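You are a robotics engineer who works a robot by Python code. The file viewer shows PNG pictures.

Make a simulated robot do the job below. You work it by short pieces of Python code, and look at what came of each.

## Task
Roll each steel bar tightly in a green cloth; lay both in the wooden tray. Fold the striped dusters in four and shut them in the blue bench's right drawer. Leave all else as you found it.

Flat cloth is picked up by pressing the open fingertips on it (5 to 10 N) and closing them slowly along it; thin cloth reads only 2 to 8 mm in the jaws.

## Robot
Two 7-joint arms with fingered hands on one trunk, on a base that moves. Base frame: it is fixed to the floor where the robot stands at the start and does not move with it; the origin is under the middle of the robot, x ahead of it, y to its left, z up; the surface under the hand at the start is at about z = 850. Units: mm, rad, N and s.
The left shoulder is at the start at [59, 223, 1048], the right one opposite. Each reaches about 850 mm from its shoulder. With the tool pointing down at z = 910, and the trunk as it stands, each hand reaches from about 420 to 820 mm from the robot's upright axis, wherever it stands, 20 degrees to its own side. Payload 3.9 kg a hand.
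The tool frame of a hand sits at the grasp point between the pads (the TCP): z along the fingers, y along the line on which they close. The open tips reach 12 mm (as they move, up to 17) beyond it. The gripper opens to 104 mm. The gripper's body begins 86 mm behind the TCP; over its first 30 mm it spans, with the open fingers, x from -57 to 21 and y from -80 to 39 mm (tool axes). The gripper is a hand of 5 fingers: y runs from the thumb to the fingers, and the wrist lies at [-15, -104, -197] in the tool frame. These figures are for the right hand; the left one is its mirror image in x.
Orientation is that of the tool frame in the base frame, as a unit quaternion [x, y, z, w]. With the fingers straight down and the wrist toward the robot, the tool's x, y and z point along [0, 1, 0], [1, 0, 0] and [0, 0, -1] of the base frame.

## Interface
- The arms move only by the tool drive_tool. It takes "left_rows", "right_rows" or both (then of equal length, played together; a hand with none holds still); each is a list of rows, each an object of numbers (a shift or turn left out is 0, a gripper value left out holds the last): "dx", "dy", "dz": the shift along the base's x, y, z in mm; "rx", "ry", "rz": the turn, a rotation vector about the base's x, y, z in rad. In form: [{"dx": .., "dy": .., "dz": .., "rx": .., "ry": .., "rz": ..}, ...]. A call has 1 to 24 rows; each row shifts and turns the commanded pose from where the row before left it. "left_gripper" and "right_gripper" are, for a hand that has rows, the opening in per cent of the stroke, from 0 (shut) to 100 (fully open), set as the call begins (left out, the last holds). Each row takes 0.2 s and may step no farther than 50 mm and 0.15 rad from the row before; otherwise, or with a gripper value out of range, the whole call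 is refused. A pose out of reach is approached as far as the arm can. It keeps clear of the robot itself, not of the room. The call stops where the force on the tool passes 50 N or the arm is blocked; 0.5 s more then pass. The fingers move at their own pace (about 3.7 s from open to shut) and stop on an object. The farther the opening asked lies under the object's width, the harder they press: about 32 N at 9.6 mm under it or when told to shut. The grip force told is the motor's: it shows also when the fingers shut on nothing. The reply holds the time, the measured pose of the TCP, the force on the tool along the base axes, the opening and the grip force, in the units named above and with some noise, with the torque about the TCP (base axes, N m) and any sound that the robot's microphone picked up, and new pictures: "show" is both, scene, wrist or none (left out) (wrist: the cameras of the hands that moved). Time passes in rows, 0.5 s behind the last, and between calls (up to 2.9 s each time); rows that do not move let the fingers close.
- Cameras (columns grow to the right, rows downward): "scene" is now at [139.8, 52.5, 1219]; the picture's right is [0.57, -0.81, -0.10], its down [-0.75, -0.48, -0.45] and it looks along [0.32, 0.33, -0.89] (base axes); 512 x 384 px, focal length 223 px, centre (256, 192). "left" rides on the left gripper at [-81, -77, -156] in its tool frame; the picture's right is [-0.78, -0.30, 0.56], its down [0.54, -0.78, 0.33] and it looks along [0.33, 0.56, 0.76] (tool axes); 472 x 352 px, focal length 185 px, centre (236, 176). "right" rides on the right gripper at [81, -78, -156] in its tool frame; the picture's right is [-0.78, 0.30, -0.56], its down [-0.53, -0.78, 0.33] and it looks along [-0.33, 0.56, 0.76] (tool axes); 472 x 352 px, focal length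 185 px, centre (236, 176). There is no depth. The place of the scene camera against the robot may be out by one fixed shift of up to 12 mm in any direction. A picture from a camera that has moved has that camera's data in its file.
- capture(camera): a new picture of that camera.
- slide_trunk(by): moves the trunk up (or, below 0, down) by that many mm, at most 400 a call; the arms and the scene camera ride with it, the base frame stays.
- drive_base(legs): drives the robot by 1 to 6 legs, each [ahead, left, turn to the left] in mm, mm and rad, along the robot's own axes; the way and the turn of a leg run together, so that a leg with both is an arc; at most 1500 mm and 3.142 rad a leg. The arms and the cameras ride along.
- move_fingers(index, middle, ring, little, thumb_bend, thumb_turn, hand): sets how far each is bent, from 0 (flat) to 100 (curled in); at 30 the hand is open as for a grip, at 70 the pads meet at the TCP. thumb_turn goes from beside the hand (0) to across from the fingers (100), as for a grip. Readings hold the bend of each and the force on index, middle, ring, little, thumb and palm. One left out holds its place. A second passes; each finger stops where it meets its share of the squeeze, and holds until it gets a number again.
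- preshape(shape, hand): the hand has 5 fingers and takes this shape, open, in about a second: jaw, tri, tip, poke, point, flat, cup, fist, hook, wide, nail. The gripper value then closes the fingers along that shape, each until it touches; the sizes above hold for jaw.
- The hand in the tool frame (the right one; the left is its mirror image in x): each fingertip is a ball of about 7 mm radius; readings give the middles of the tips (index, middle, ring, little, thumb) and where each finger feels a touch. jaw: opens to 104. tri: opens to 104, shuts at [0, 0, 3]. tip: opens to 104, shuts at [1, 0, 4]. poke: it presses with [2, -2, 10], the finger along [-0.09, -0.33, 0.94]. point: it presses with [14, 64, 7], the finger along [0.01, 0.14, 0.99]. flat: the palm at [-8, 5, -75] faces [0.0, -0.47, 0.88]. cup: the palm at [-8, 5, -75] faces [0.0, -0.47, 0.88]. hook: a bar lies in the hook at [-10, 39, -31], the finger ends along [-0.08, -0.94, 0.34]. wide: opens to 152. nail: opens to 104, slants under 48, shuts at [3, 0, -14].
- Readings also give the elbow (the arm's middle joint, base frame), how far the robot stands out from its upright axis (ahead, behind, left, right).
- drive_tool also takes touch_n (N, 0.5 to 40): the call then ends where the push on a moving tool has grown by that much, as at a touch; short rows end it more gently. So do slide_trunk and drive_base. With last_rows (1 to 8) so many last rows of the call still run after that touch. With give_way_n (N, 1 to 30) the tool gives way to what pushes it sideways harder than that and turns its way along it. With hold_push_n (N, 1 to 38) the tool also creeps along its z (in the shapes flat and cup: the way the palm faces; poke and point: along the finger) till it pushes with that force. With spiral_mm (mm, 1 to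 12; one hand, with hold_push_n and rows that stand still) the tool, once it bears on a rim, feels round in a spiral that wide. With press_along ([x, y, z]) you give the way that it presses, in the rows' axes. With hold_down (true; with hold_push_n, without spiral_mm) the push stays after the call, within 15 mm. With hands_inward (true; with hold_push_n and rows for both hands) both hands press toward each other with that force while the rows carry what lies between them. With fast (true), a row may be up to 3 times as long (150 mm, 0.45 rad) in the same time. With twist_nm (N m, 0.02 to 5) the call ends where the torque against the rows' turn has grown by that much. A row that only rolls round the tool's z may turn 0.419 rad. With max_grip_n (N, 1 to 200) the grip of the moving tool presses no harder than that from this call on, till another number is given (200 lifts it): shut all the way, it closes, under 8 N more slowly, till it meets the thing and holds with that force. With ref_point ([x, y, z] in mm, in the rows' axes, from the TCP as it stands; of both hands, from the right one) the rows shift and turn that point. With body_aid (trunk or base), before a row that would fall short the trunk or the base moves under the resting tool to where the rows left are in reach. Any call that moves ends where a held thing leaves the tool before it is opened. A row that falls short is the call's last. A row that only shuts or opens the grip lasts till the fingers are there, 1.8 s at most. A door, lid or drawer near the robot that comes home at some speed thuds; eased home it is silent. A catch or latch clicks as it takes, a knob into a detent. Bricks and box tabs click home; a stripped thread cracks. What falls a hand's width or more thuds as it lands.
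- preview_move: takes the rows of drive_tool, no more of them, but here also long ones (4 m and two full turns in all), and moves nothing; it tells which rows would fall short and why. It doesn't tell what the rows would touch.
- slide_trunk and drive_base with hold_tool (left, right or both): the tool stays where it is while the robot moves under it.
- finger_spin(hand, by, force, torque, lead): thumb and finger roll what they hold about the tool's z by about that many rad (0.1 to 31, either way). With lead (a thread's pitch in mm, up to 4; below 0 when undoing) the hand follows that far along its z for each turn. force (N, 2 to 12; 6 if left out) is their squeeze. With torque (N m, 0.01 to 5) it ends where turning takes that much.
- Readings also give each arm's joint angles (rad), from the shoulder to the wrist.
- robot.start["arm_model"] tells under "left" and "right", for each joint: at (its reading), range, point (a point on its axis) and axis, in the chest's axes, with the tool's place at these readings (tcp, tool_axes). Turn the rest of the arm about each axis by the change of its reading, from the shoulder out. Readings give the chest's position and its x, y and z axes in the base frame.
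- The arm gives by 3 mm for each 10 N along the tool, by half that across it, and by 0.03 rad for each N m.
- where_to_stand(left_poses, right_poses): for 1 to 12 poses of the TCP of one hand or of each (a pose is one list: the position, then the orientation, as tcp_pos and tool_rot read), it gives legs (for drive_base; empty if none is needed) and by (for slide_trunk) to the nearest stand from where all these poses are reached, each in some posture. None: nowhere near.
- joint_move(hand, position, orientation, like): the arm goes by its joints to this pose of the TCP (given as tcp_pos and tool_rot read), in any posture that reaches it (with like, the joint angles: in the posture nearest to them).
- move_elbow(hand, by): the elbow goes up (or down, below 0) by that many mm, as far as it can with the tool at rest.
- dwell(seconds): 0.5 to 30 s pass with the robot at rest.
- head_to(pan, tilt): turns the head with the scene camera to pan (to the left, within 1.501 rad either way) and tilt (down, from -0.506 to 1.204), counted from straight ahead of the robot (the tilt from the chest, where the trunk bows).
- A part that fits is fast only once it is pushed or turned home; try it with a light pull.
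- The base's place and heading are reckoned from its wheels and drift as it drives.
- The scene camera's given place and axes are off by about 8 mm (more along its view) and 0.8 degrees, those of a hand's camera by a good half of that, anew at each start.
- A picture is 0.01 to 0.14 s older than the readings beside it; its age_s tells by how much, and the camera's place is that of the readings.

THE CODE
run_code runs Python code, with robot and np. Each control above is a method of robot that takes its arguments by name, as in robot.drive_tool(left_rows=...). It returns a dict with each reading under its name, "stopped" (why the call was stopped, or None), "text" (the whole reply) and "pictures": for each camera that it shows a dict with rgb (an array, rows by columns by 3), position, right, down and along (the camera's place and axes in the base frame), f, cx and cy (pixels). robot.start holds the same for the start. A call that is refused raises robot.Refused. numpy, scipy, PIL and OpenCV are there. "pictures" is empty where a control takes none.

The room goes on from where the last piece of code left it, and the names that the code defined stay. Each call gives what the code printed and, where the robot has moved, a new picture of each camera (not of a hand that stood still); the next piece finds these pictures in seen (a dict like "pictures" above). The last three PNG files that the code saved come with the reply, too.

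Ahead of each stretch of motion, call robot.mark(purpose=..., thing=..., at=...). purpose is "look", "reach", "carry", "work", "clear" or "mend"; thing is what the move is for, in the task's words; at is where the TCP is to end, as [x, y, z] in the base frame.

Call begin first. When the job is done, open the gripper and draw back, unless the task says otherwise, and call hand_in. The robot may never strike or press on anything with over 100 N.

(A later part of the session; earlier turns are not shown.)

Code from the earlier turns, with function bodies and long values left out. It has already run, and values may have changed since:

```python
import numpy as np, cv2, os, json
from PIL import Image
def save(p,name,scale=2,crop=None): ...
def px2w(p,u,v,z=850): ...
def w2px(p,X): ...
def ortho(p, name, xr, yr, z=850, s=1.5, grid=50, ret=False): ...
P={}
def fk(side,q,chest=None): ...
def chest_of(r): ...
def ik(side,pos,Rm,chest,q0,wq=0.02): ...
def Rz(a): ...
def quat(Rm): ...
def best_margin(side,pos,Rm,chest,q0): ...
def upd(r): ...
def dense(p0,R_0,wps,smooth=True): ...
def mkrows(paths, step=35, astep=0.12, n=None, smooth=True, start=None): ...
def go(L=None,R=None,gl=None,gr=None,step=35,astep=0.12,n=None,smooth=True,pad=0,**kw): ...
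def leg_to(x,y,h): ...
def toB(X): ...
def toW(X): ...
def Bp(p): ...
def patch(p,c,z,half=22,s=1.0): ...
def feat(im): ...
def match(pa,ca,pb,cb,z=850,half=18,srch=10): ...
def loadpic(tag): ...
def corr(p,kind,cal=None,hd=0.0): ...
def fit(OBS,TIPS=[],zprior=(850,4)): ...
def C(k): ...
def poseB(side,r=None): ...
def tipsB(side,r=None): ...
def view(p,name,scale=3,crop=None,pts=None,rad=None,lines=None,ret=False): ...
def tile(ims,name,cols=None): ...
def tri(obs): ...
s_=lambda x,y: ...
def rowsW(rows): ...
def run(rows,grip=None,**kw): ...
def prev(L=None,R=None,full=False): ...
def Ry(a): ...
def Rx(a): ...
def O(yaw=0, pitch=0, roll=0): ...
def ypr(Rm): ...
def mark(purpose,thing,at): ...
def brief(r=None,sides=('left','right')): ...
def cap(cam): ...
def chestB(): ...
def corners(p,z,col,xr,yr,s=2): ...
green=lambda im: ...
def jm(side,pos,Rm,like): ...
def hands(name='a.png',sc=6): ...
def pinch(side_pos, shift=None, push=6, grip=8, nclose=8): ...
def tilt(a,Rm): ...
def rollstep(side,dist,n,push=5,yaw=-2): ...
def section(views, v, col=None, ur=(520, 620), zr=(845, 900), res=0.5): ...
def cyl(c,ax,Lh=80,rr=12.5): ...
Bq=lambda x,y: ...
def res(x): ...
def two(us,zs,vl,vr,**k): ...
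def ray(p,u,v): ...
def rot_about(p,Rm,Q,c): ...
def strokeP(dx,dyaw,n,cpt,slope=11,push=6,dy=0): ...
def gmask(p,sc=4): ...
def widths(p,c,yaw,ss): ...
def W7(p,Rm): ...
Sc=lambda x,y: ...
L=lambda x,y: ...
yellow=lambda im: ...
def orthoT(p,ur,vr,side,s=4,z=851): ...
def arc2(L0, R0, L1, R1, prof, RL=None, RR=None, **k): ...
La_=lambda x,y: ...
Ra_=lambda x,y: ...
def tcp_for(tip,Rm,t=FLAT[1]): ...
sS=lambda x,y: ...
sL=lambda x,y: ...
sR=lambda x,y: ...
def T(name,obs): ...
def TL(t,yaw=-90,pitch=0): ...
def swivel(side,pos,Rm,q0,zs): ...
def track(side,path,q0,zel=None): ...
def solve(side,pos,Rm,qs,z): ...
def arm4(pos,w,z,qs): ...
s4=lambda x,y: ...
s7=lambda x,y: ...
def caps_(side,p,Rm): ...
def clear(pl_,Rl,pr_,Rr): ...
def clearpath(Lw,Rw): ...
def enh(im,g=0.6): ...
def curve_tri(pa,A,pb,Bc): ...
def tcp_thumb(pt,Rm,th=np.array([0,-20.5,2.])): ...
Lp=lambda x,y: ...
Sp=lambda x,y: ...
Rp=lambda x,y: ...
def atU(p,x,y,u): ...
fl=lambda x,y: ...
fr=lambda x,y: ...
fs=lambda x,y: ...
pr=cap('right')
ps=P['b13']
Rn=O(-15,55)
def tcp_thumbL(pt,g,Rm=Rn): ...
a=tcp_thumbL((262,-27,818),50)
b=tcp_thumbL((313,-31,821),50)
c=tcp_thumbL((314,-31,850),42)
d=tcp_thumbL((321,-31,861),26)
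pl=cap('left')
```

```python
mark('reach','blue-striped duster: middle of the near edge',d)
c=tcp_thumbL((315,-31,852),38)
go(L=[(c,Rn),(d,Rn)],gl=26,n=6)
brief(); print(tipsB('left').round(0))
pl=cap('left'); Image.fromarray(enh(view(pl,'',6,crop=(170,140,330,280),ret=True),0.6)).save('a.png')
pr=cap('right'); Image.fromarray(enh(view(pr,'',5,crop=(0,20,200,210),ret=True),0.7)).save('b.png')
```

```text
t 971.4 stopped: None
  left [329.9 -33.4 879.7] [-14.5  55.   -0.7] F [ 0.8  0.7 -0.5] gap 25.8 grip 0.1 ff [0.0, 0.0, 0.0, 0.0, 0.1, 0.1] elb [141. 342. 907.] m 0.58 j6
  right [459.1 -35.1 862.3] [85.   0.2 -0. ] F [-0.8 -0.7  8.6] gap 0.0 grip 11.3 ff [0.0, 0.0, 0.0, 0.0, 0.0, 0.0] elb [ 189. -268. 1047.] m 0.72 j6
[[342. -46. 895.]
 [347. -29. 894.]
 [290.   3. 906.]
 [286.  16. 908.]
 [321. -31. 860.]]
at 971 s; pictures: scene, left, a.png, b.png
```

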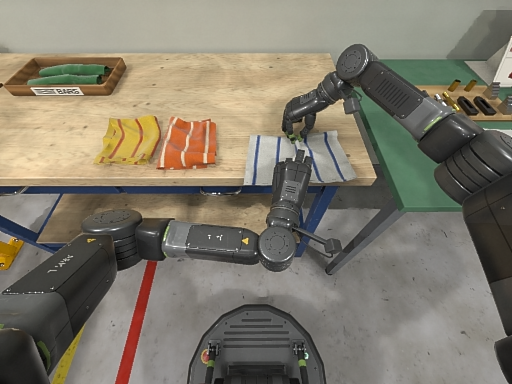

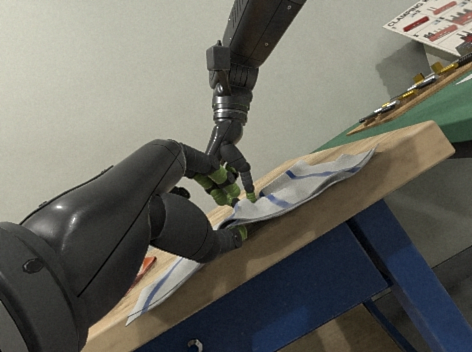

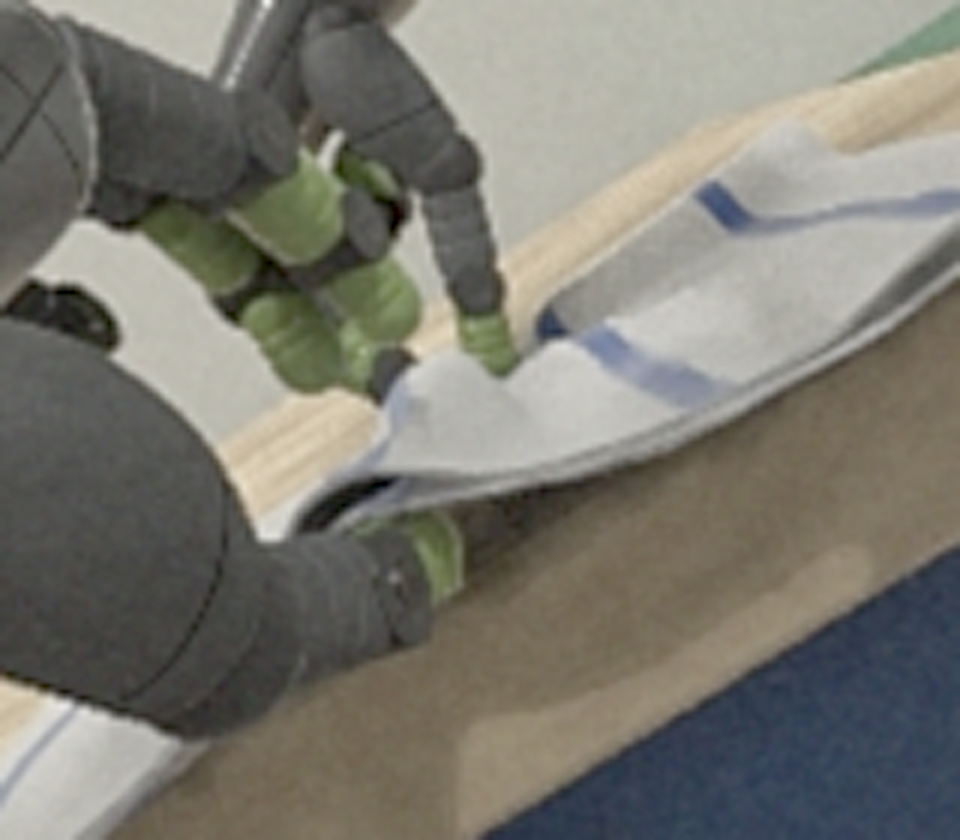

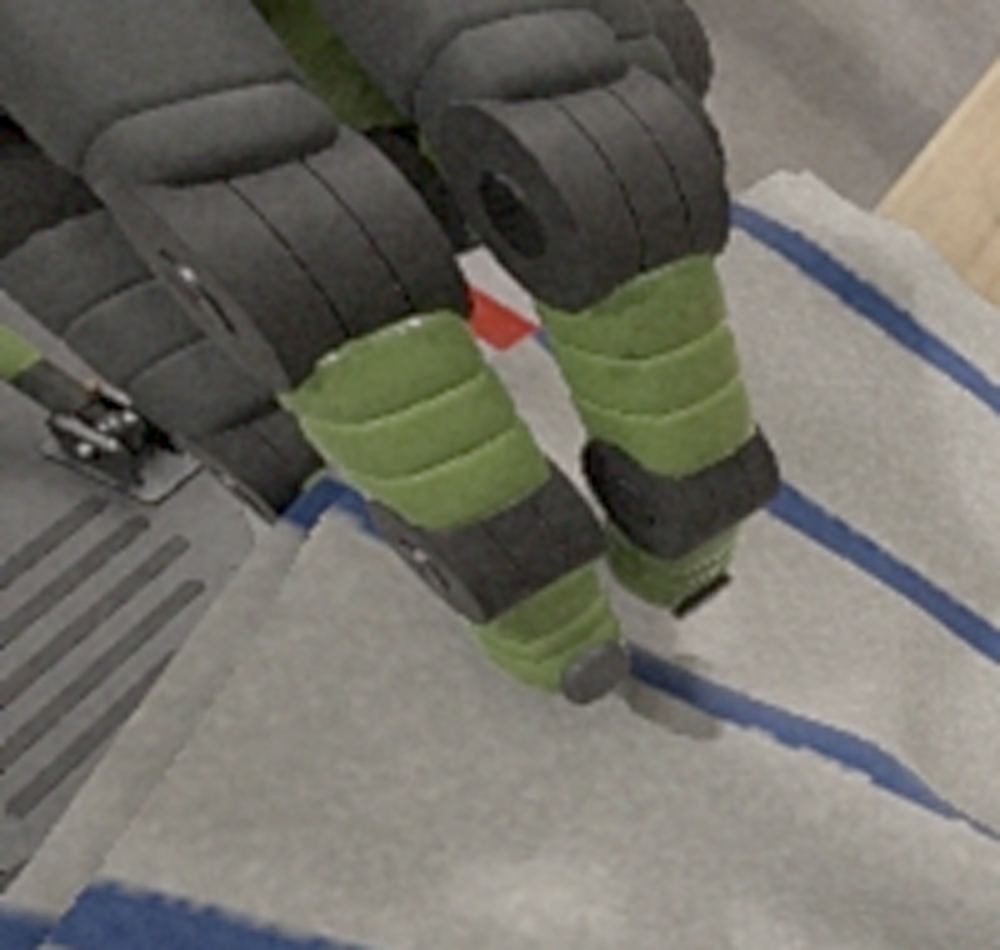

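```python
T('up',[(pr,(67,122)),(pl,(233.5,218.0))]); T('low',[(pr,(59,123.6)),(pl,(233.5,224.5))])
```

```text
up [309.2 -35.  876.5] [[-0.1, 0.1], [-0.1, 0.0]]
low [304.3 -34.4 871.7] [[1.1, -2.3], [1.8, -0.2]]
at 971 s; pictures: none, as the robot has not moved
```

```python
e=tcp_thumbL((326,-32,863),1)
go(L=[(e,Rn)],gl=0,n=5,pad=2,max_grip_n=12)
brief(); print(tipsB('left').round(0))
pl=cap('left'); Image.fromarray(enh(view(pl,'',6,crop=(170,140,330,280),ret=True),0.6)).save('a.png')
pr=cap('right'); Image.fromarray(enh(view(pr,'',5,crop=(0,20,200,210),ret=True),0.7)).save('b.png')
```

```text
t 973.3 stopped: None
  left [328.5 -32.1 870.9] [-15.4  55.3   0.5] F [ 0.6  0.5 -0.5] gap 0.0 grip 12.2 ff [0.0, 0.1, 0.0, 0.0, 0.0, 0.0] elb [137. 343. 904.] m 0.59 j6
  right [459.2 -35.2 862.3] [85.   0.2 -0. ] F [-0.8 -0.7  8.8] gap 0.0 grip 11.2 ff [0.0, 0.1, 0.1, 0.0, 0.0, 0.1] elb [ 189. -268. 1047.] m 0.72 j6
[[330. -42. 870.]
 [336. -26. 872.]
 [283.   4. 899.]
 [282.  17. 902.]
 [328. -30. 862.]]
at 973 s; pictures: scene, left, a.png, b.png
```

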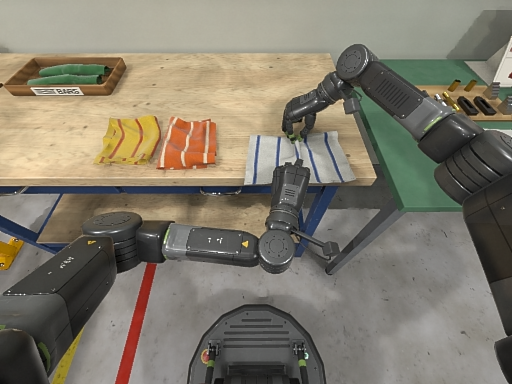

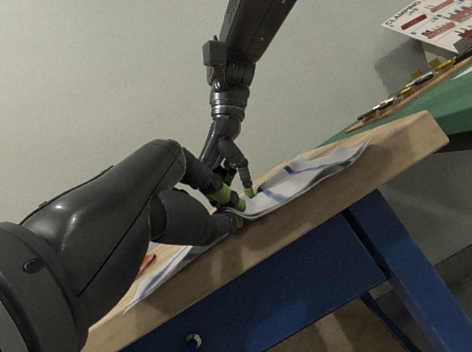

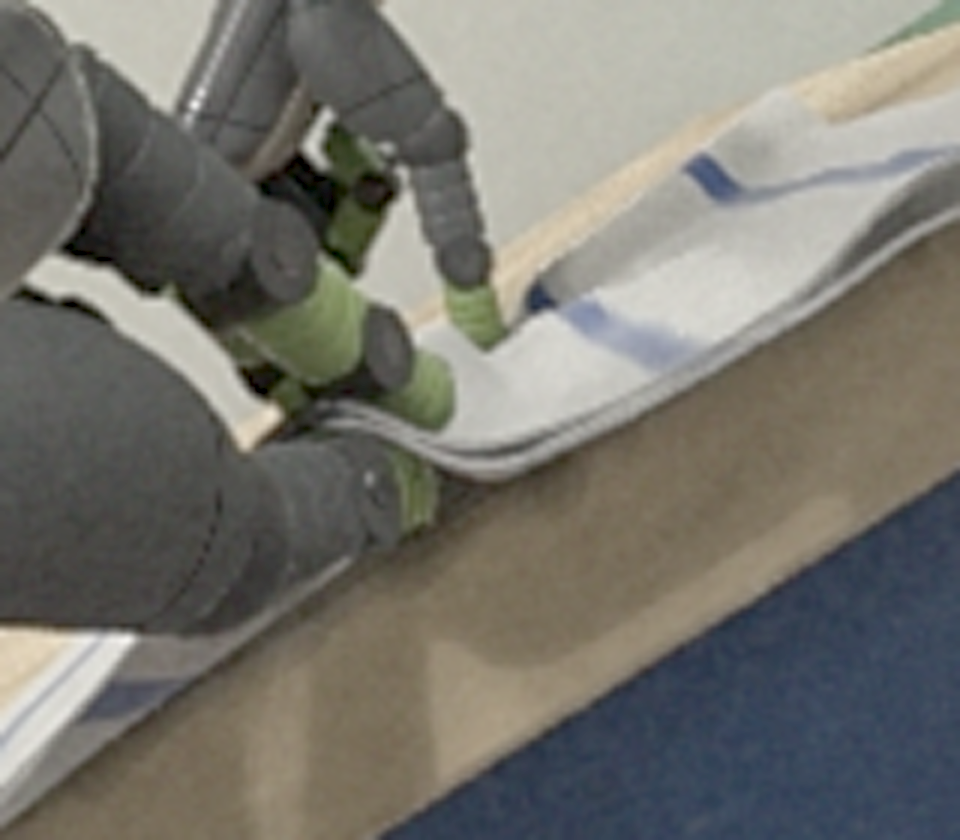

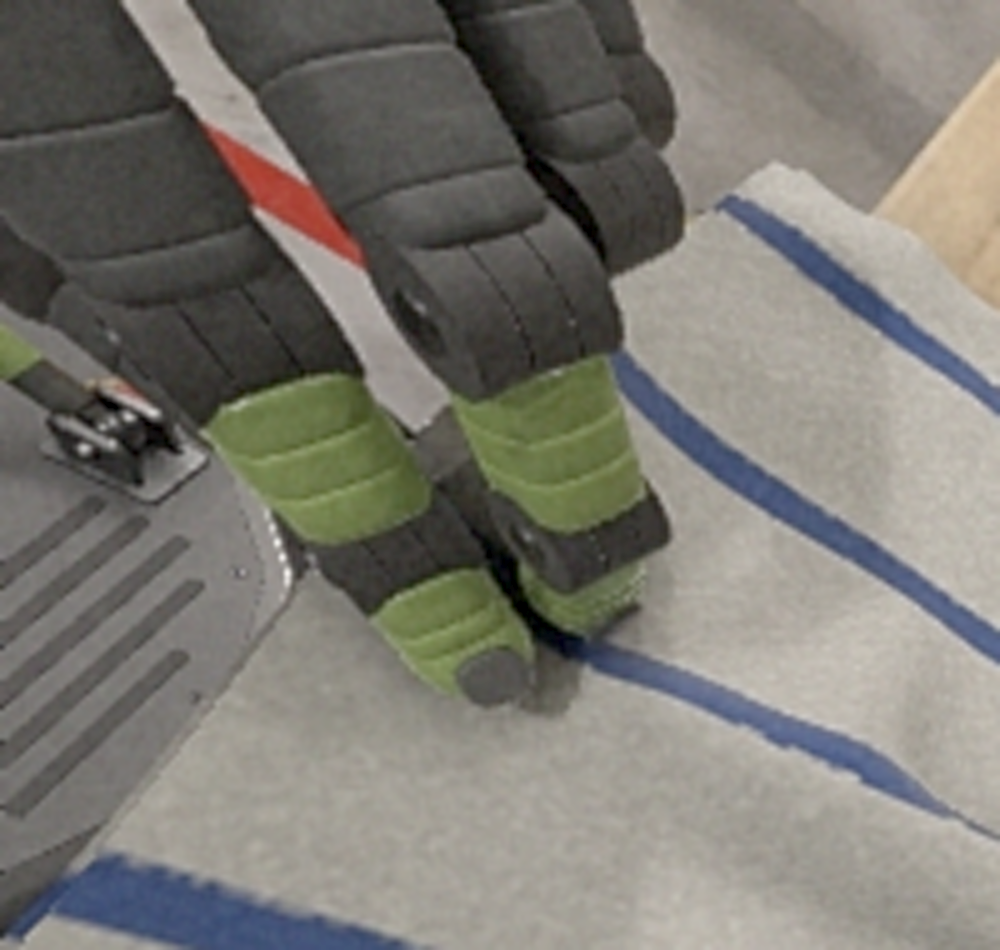

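```python
Rf=O(85,0)
Lw=[((333,-30,905),Rn),((350,0,975),O(-13,54)),((362,55,1025),O(-10,52))]
Rw=[((463,-34,893),Rf),((480,-4,961),Rf),((492,51,1010),Rf)]
prev(L=Lw,R=Rw); clearpath(Lw,Rw)
mark('work','blue-striped duster: second fold',(362,55,1025))
go(L=Lw,R=Rw,step=16)
brief()
p=cap('scene'); P['b14']=p; view(p,'s0.png',5,crop=(190,60,370,220))
```

```text
PREV: every row is in reach
clear [(np.float64(77.6), 4, 0), (np.float64(75.2), 4, 0), (np.float64(72.3), 4, 0)]
t 977.0 stopped: None
  left [ 362.3   54.2 1024.7] [-9.7 51.8 -0.4] F [ 0.9  0.7 -0.7] gap 0.0 grip 12.4 ff [0.1, 0.1, 0.0, 0.1, 0.1, 0.0] elb [171. 396. 980.] m 0.32 j4
  right [ 491.4   49.6 1004.4] [84.9  0.   0.1] F [0.2 0.2 0.1] gap 0.0 grip 10.9 ff [0.1, 0.1, 0.1, 0.0, 0.0, 0.0] elb [ 218. -161. 1138.] m 0.50 j2
at 978 s; pictures: scene, right, left, s0.png
```

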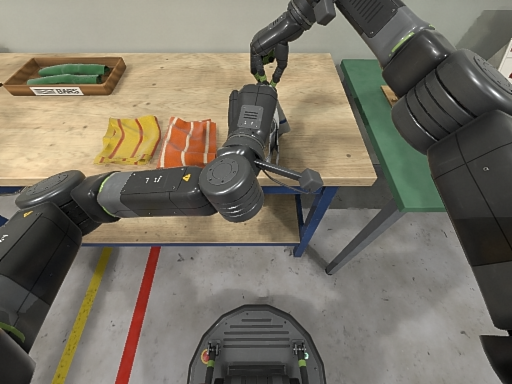

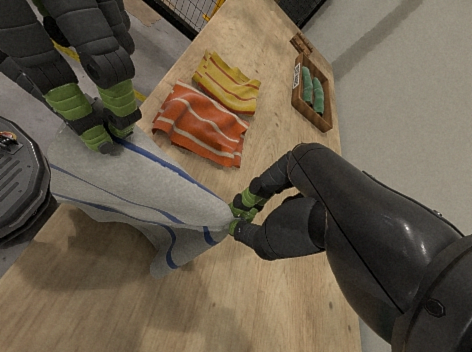

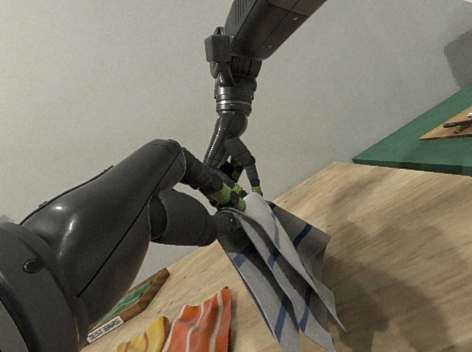

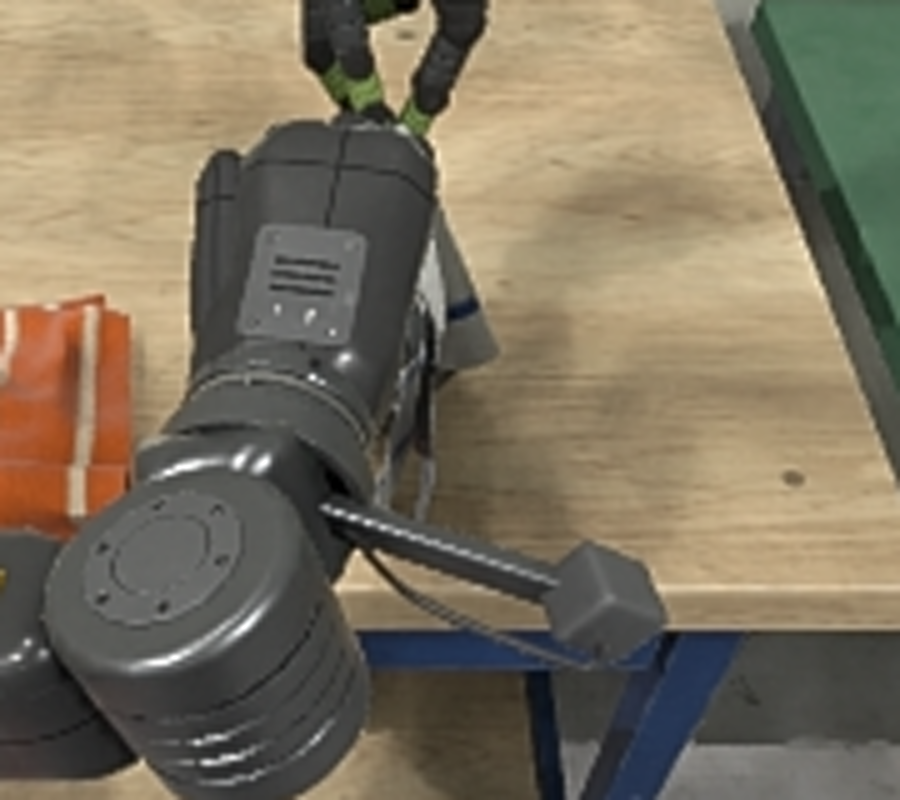

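```python
pl=cap('left'); pr=cap('right'); P['b14l']=pl; P['b14r']=pr
a=enh(view(pl,'',5,crop=(190,170,380,352),ret=True),0.6); b=enh(view(pr,'',5,crop=(35,110,250,300),ret=True),0.7)
Image.fromarray(a).save('a.png'); Image.fromarray(b).save('b.png')
```

```text
at 980 s; pictures: a.png, b.png
```

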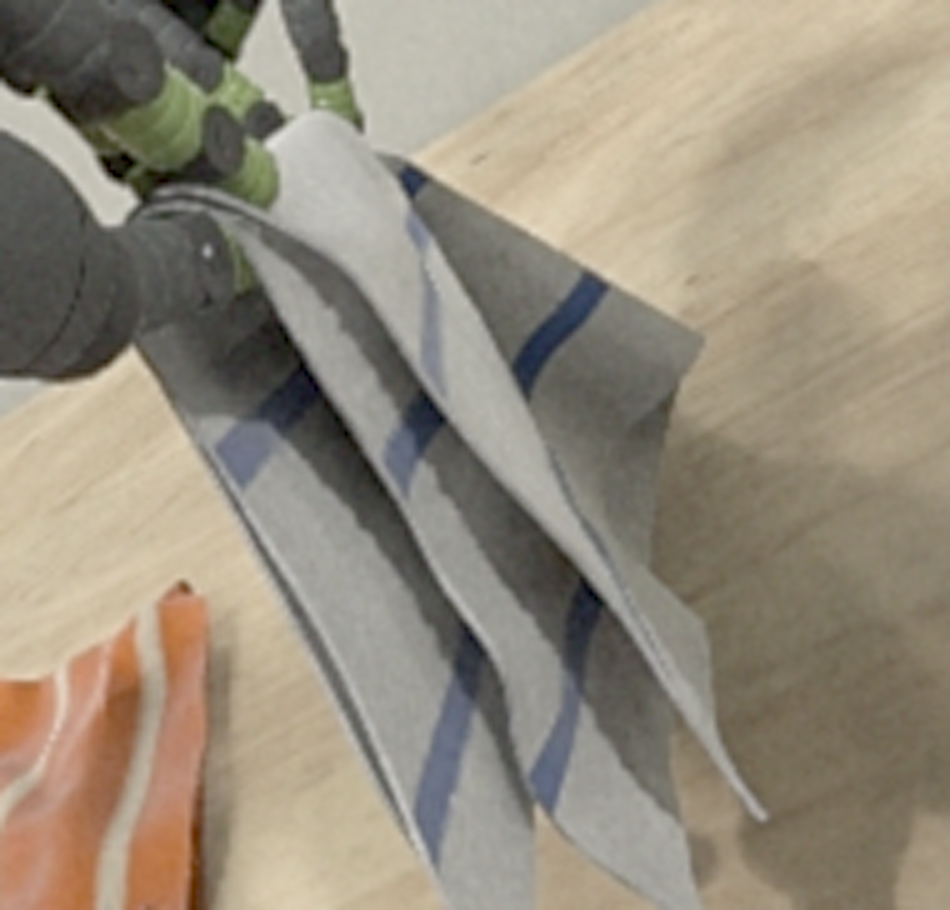

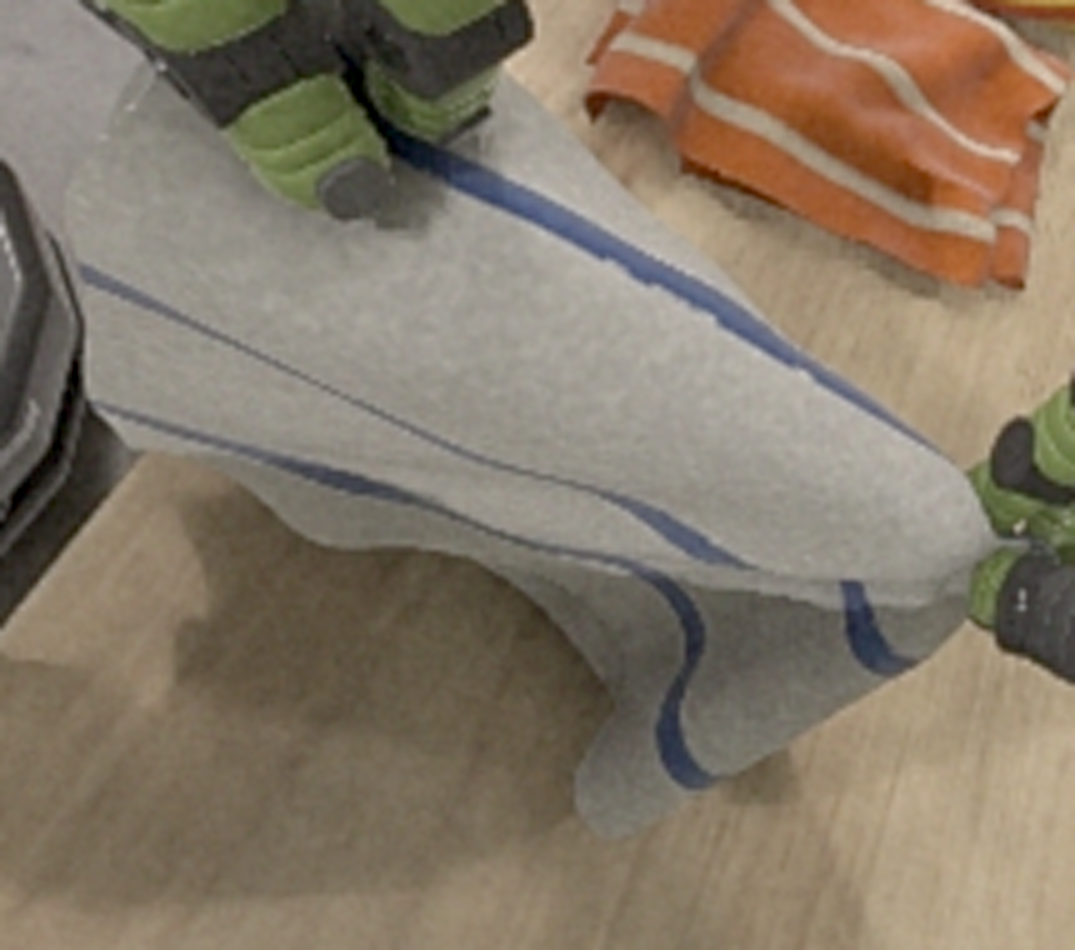

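```python
def pair(v,z,yaw,pt=52,dz=-15,u=362): return ((u,v,z),O(yaw,pt)),((u+130,v-4,z+dz),Rf)
W=[pair(45,1008,-10),pair(10,992,-12),pair(-35,975,-15),pair(-75,957,-17),pair(-110,930,-19,50,-13),pair(-140,897,-20,48,-10),pair(-162,872,-20,47,-5)]
Lw=[w[0] for w in W]; Rw=[w[1] for w in W]
prev(L=Lw,R=Rw); clearpath(Lw,Rw)
```

```text
PREV: every row is in reach
clear [(np.float64(69.4), 4, 0), (np.float64(72.3), 4, 0), (np.float64(72.6), 4, 0), (np.float64(73.0), 4, 0), (np.float64(72.9), 4, 0), (np.float64(72.9), 4, 0), (np.float64(73.0), 4, 0)]
at 980 s; pictures: scene
```

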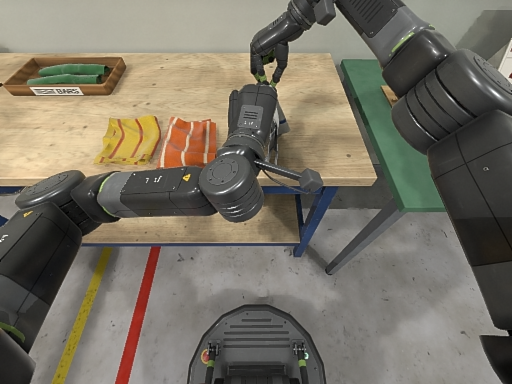

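```python
mark('work','blue-striped duster: second fold',(362,-75,957))
go(L=Lw[:4],R=Rw[:4],step=18)
brief()
p=cap('scene'); P['b15']=p; view(p,'s0.png',5,crop=(220,60,400,220))
```

```text
t 982.9 stopped: None
  left [362.4 -75.4 957.2] [-17.2  51.8   0.4] F [ 0.9  0.6 -0.4] gap 0.0 grip 11.9 ff [0.1, 0.1, 0.0, 0.1, 0.0, 0.0] elb [174. 303. 951.] m 0.47 j2
  right [492.2 -78.5 942.7] [85.   0.1  0.1] F [-0.1 -0.3  0.4] gap 0.0 grip 10.9 ff [0.0, 0.1, 0.0, 0.0, 0.0, 0.0] elb [ 203. -249. 1099.] m 0.52 j6
at 983 s; pictures: scene, right, left, s0.png
```

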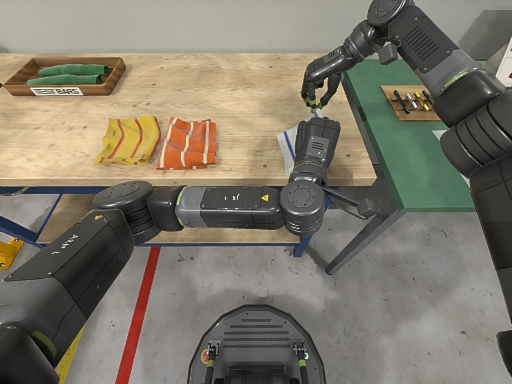

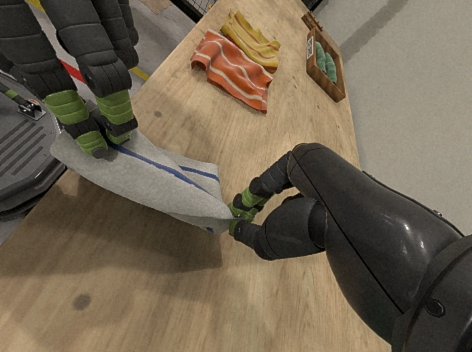

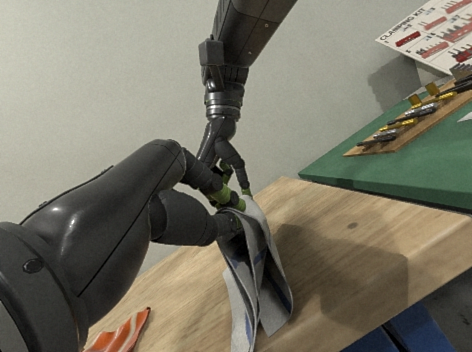

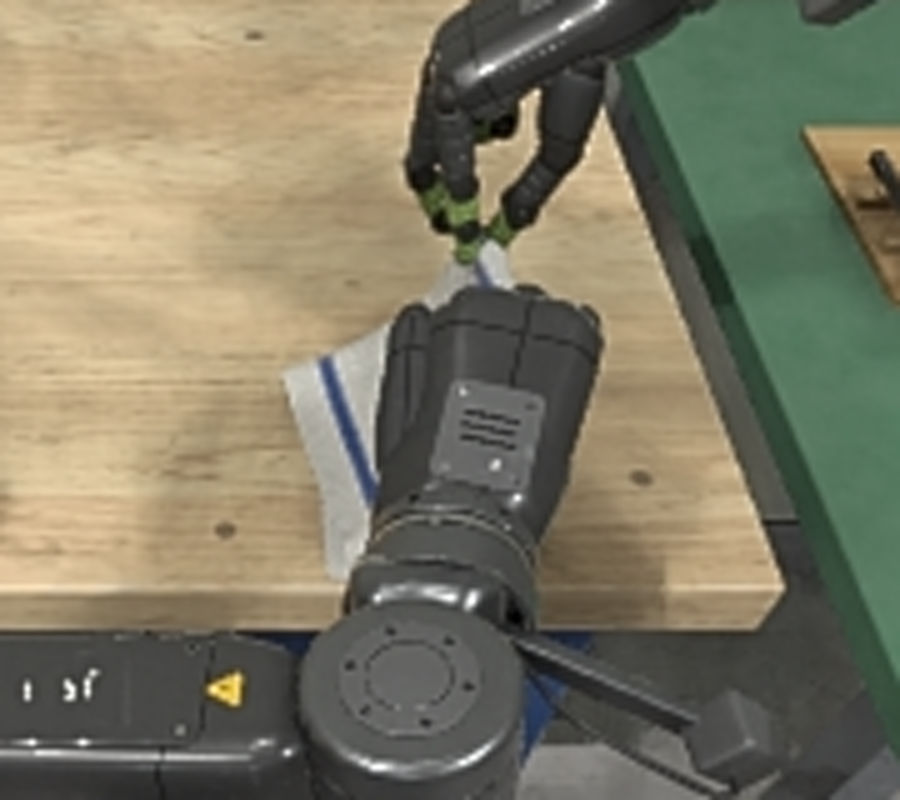

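```python
pl=cap('left'); pr=cap('right'); P['b15l']=pl; P['b15r']=pr
a=enh(view(pl,'',5,crop=(170,170,360,352),ret=True),0.6); b=enh(view(pr,'',7,crop=(120,130,260,260),ret=True),0.6)
Image.fromarray(a).save('a.png'); Image.fromarray(b).save('b.png')
```

```text
at 983 s; pictures: a.png, b.png
```

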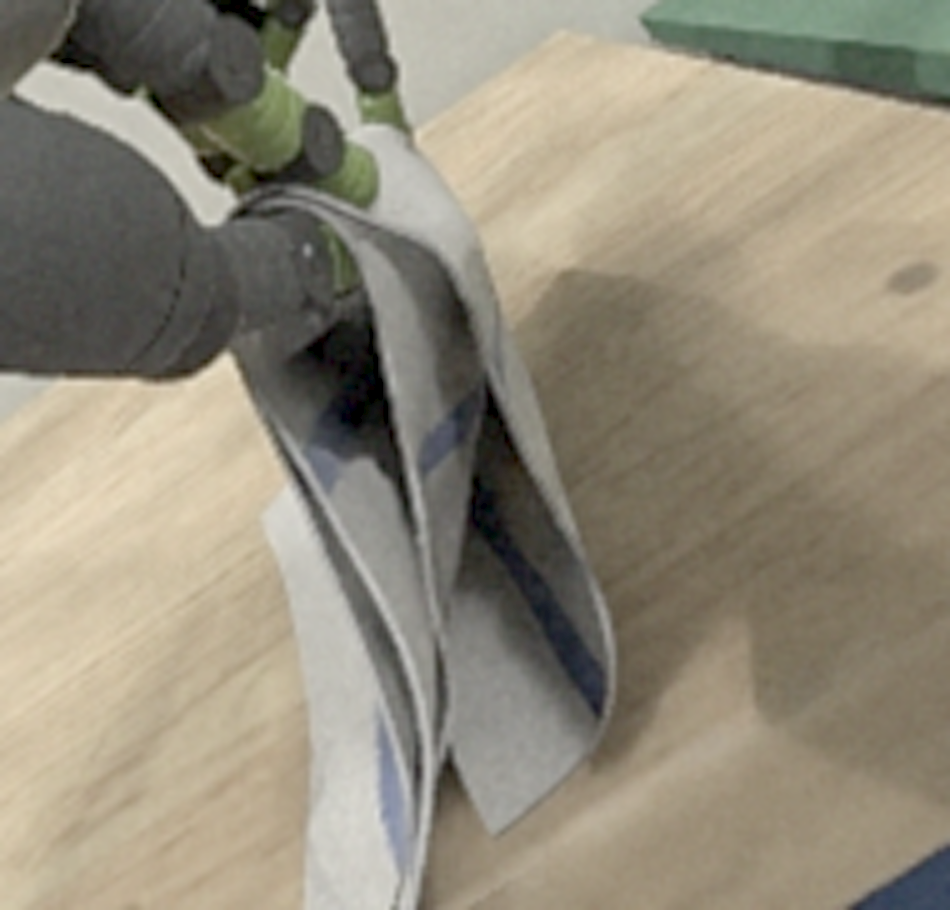

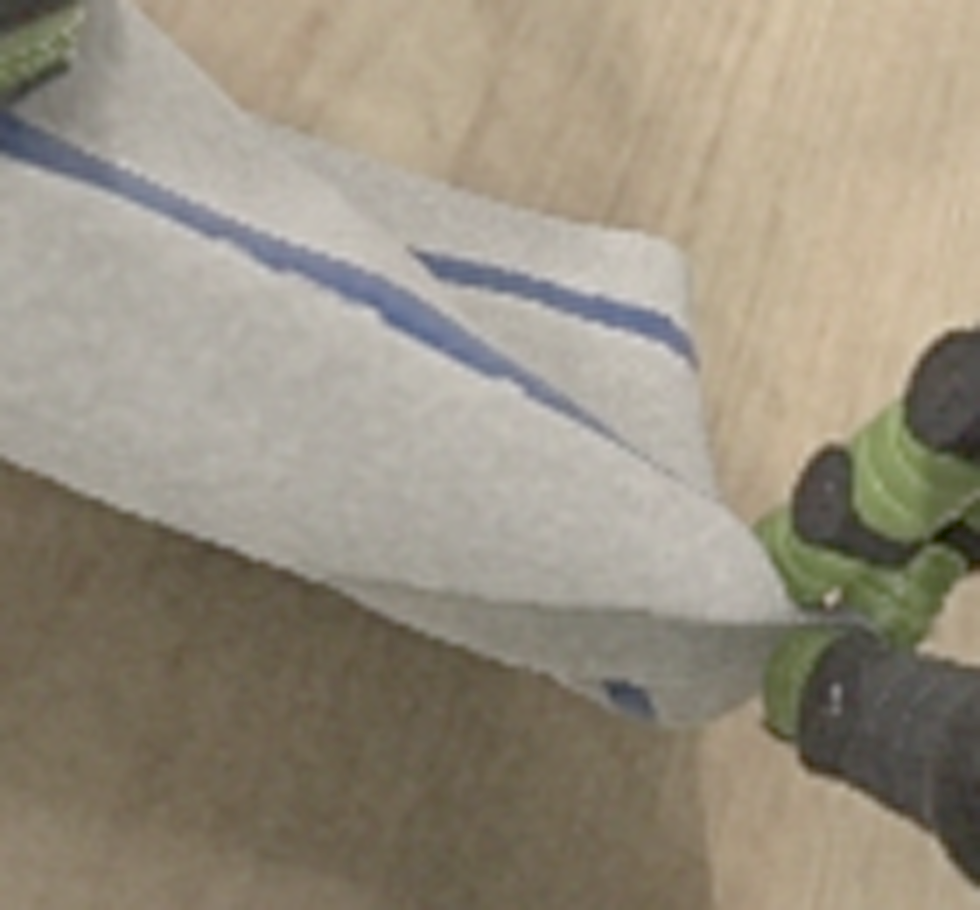

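```python
mark('work','blue-striped duster: second fold',(362,-162,874))
W=[pair(-112,932,-19,50,-13),pair(-144,900,-20,48,-10),pair(-168,876,-20,47,-7)]
Lw=[w[0] for w in W]; Rw=[w[1] for w in W]
prev(L=Lw,R=Rw)
go(L=Lw,R=Rw,step=15)
brief()
p=cap('scene'); P['b16']=p; view(p,'s0.png',5,crop=(240,60,420,220))
```

```text
PREV: every row is in reach
t 985.0 stopped: None
  left [ 361.9 -167.7  876. ] [-19.8  47.5  -0.5] F [ 1.4  0.4 -0.4] gap 0.0 grip 12.2 ff [0.0, 0.1, 0.0, 0.1, 0.0, 0.0] elb [151. 226. 929.] m 0.24 j2
  right [ 492.1 -172.4  869.6] [85.  -0.3 -0.4] F [-0.1  0.4  1.9] gap 0.0 grip 11.0 ff [0.1, 0.1, 0.0, 0.1, 0.1, 0.0] elb [ 192. -273. 1068.] m 0.50 j4
at 985 s; pictures: scene, right, left, s0.png
```

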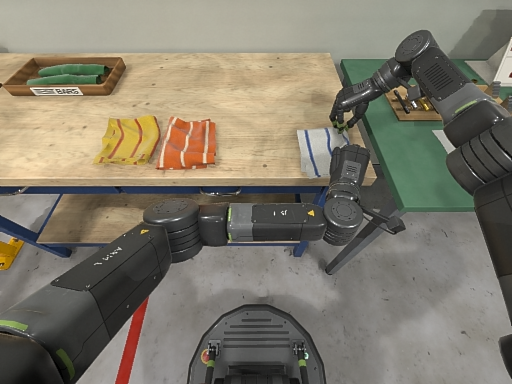

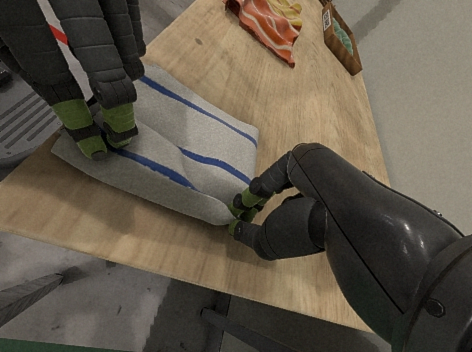

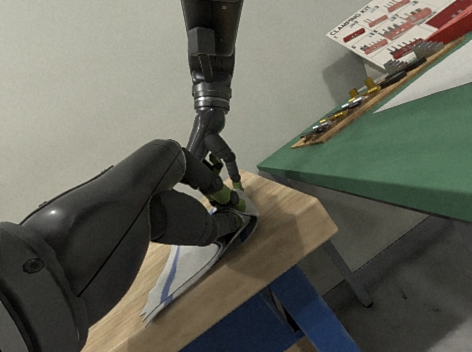

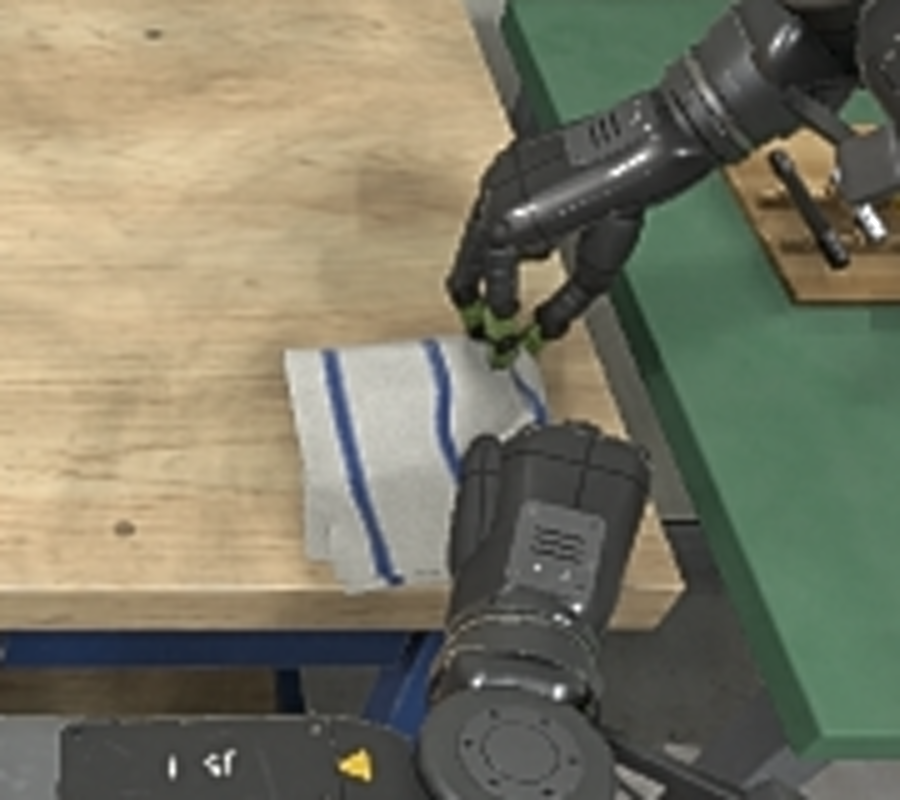

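```python
mark('clear','blue-striped duster',(300,-150,885))
Rl=O(-20,47)
go(L=[((358,-167,879),Rl)],gl=14,n=3)
go(L=[((325,-163,879),Rl),((295,-150,884),O(-18,47))],step=14)
mark('clear','blue-striped duster',(470,-175,930))
go(R=[((492,-172,873),Rf)],gr=22,n=4)
go(R=[((490,-173,900),Rf),((470,-185,945),O(75,0))],step=20)
brief()
p=cap('scene'); P['b17']=p; view(p,'s0.png',6,crop=(270,90,400,200))
```

```text
t 990.0 stopped: None
  left [ 294.9 -150.4  883.8] [-18.2  46.7   0. ] F [ 0.4  0.6 -0.2] gap 16.3 grip 0.1 ff [0.0, 0.1, 0.0, 0.2, 0.1, 0.0] elb [140. 230. 913.] m 0.25 j2
  right [ 470.  -184.7  946.2] [74.9  0.2 -0.2] F [-0.1 -0.3  0.4] gap 23.8 grip 0.0 ff [0.1, 0.1, 0.0, 0.0, 0.0, 0.0] elb [ 161. -334. 1090.] m 0.56 j6
at 990 s; pictures: scene, right, left, s0.png
```

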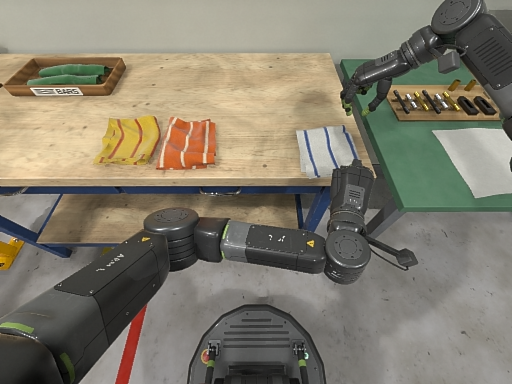

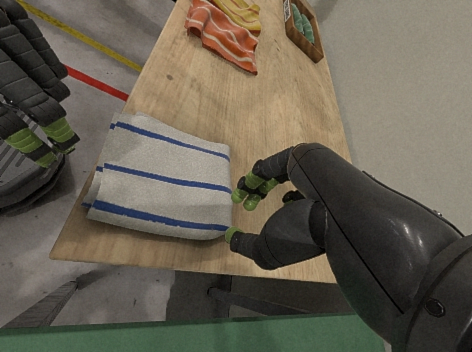

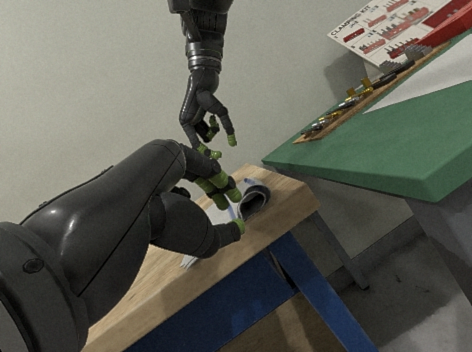

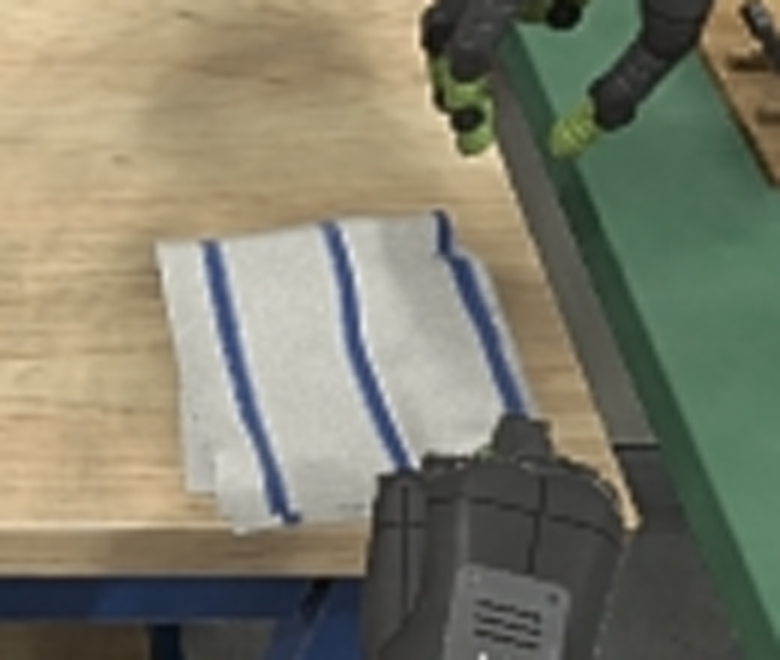

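```python
pr=cap('right'); P['b17r']=pr; pl=cap('left'); P['b17l']=pl
ortho(pr,'o0.png',(290,540),(-240,20),z=858,s=3.5)
ims=[]
for k,c in [('b6l',(180,262,300,352)),('b11l',(190,240,310,330)),('b13l',(110,262,230,352)),('hdl_r2',(40,165,160,255))]:
    ims.append(enh(view(P[k],'',7,crop=c,ret=True),0.6))
tile(ims,'a.png',2)
```

```text
at 990 s; pictures: o0.png, a.png
```

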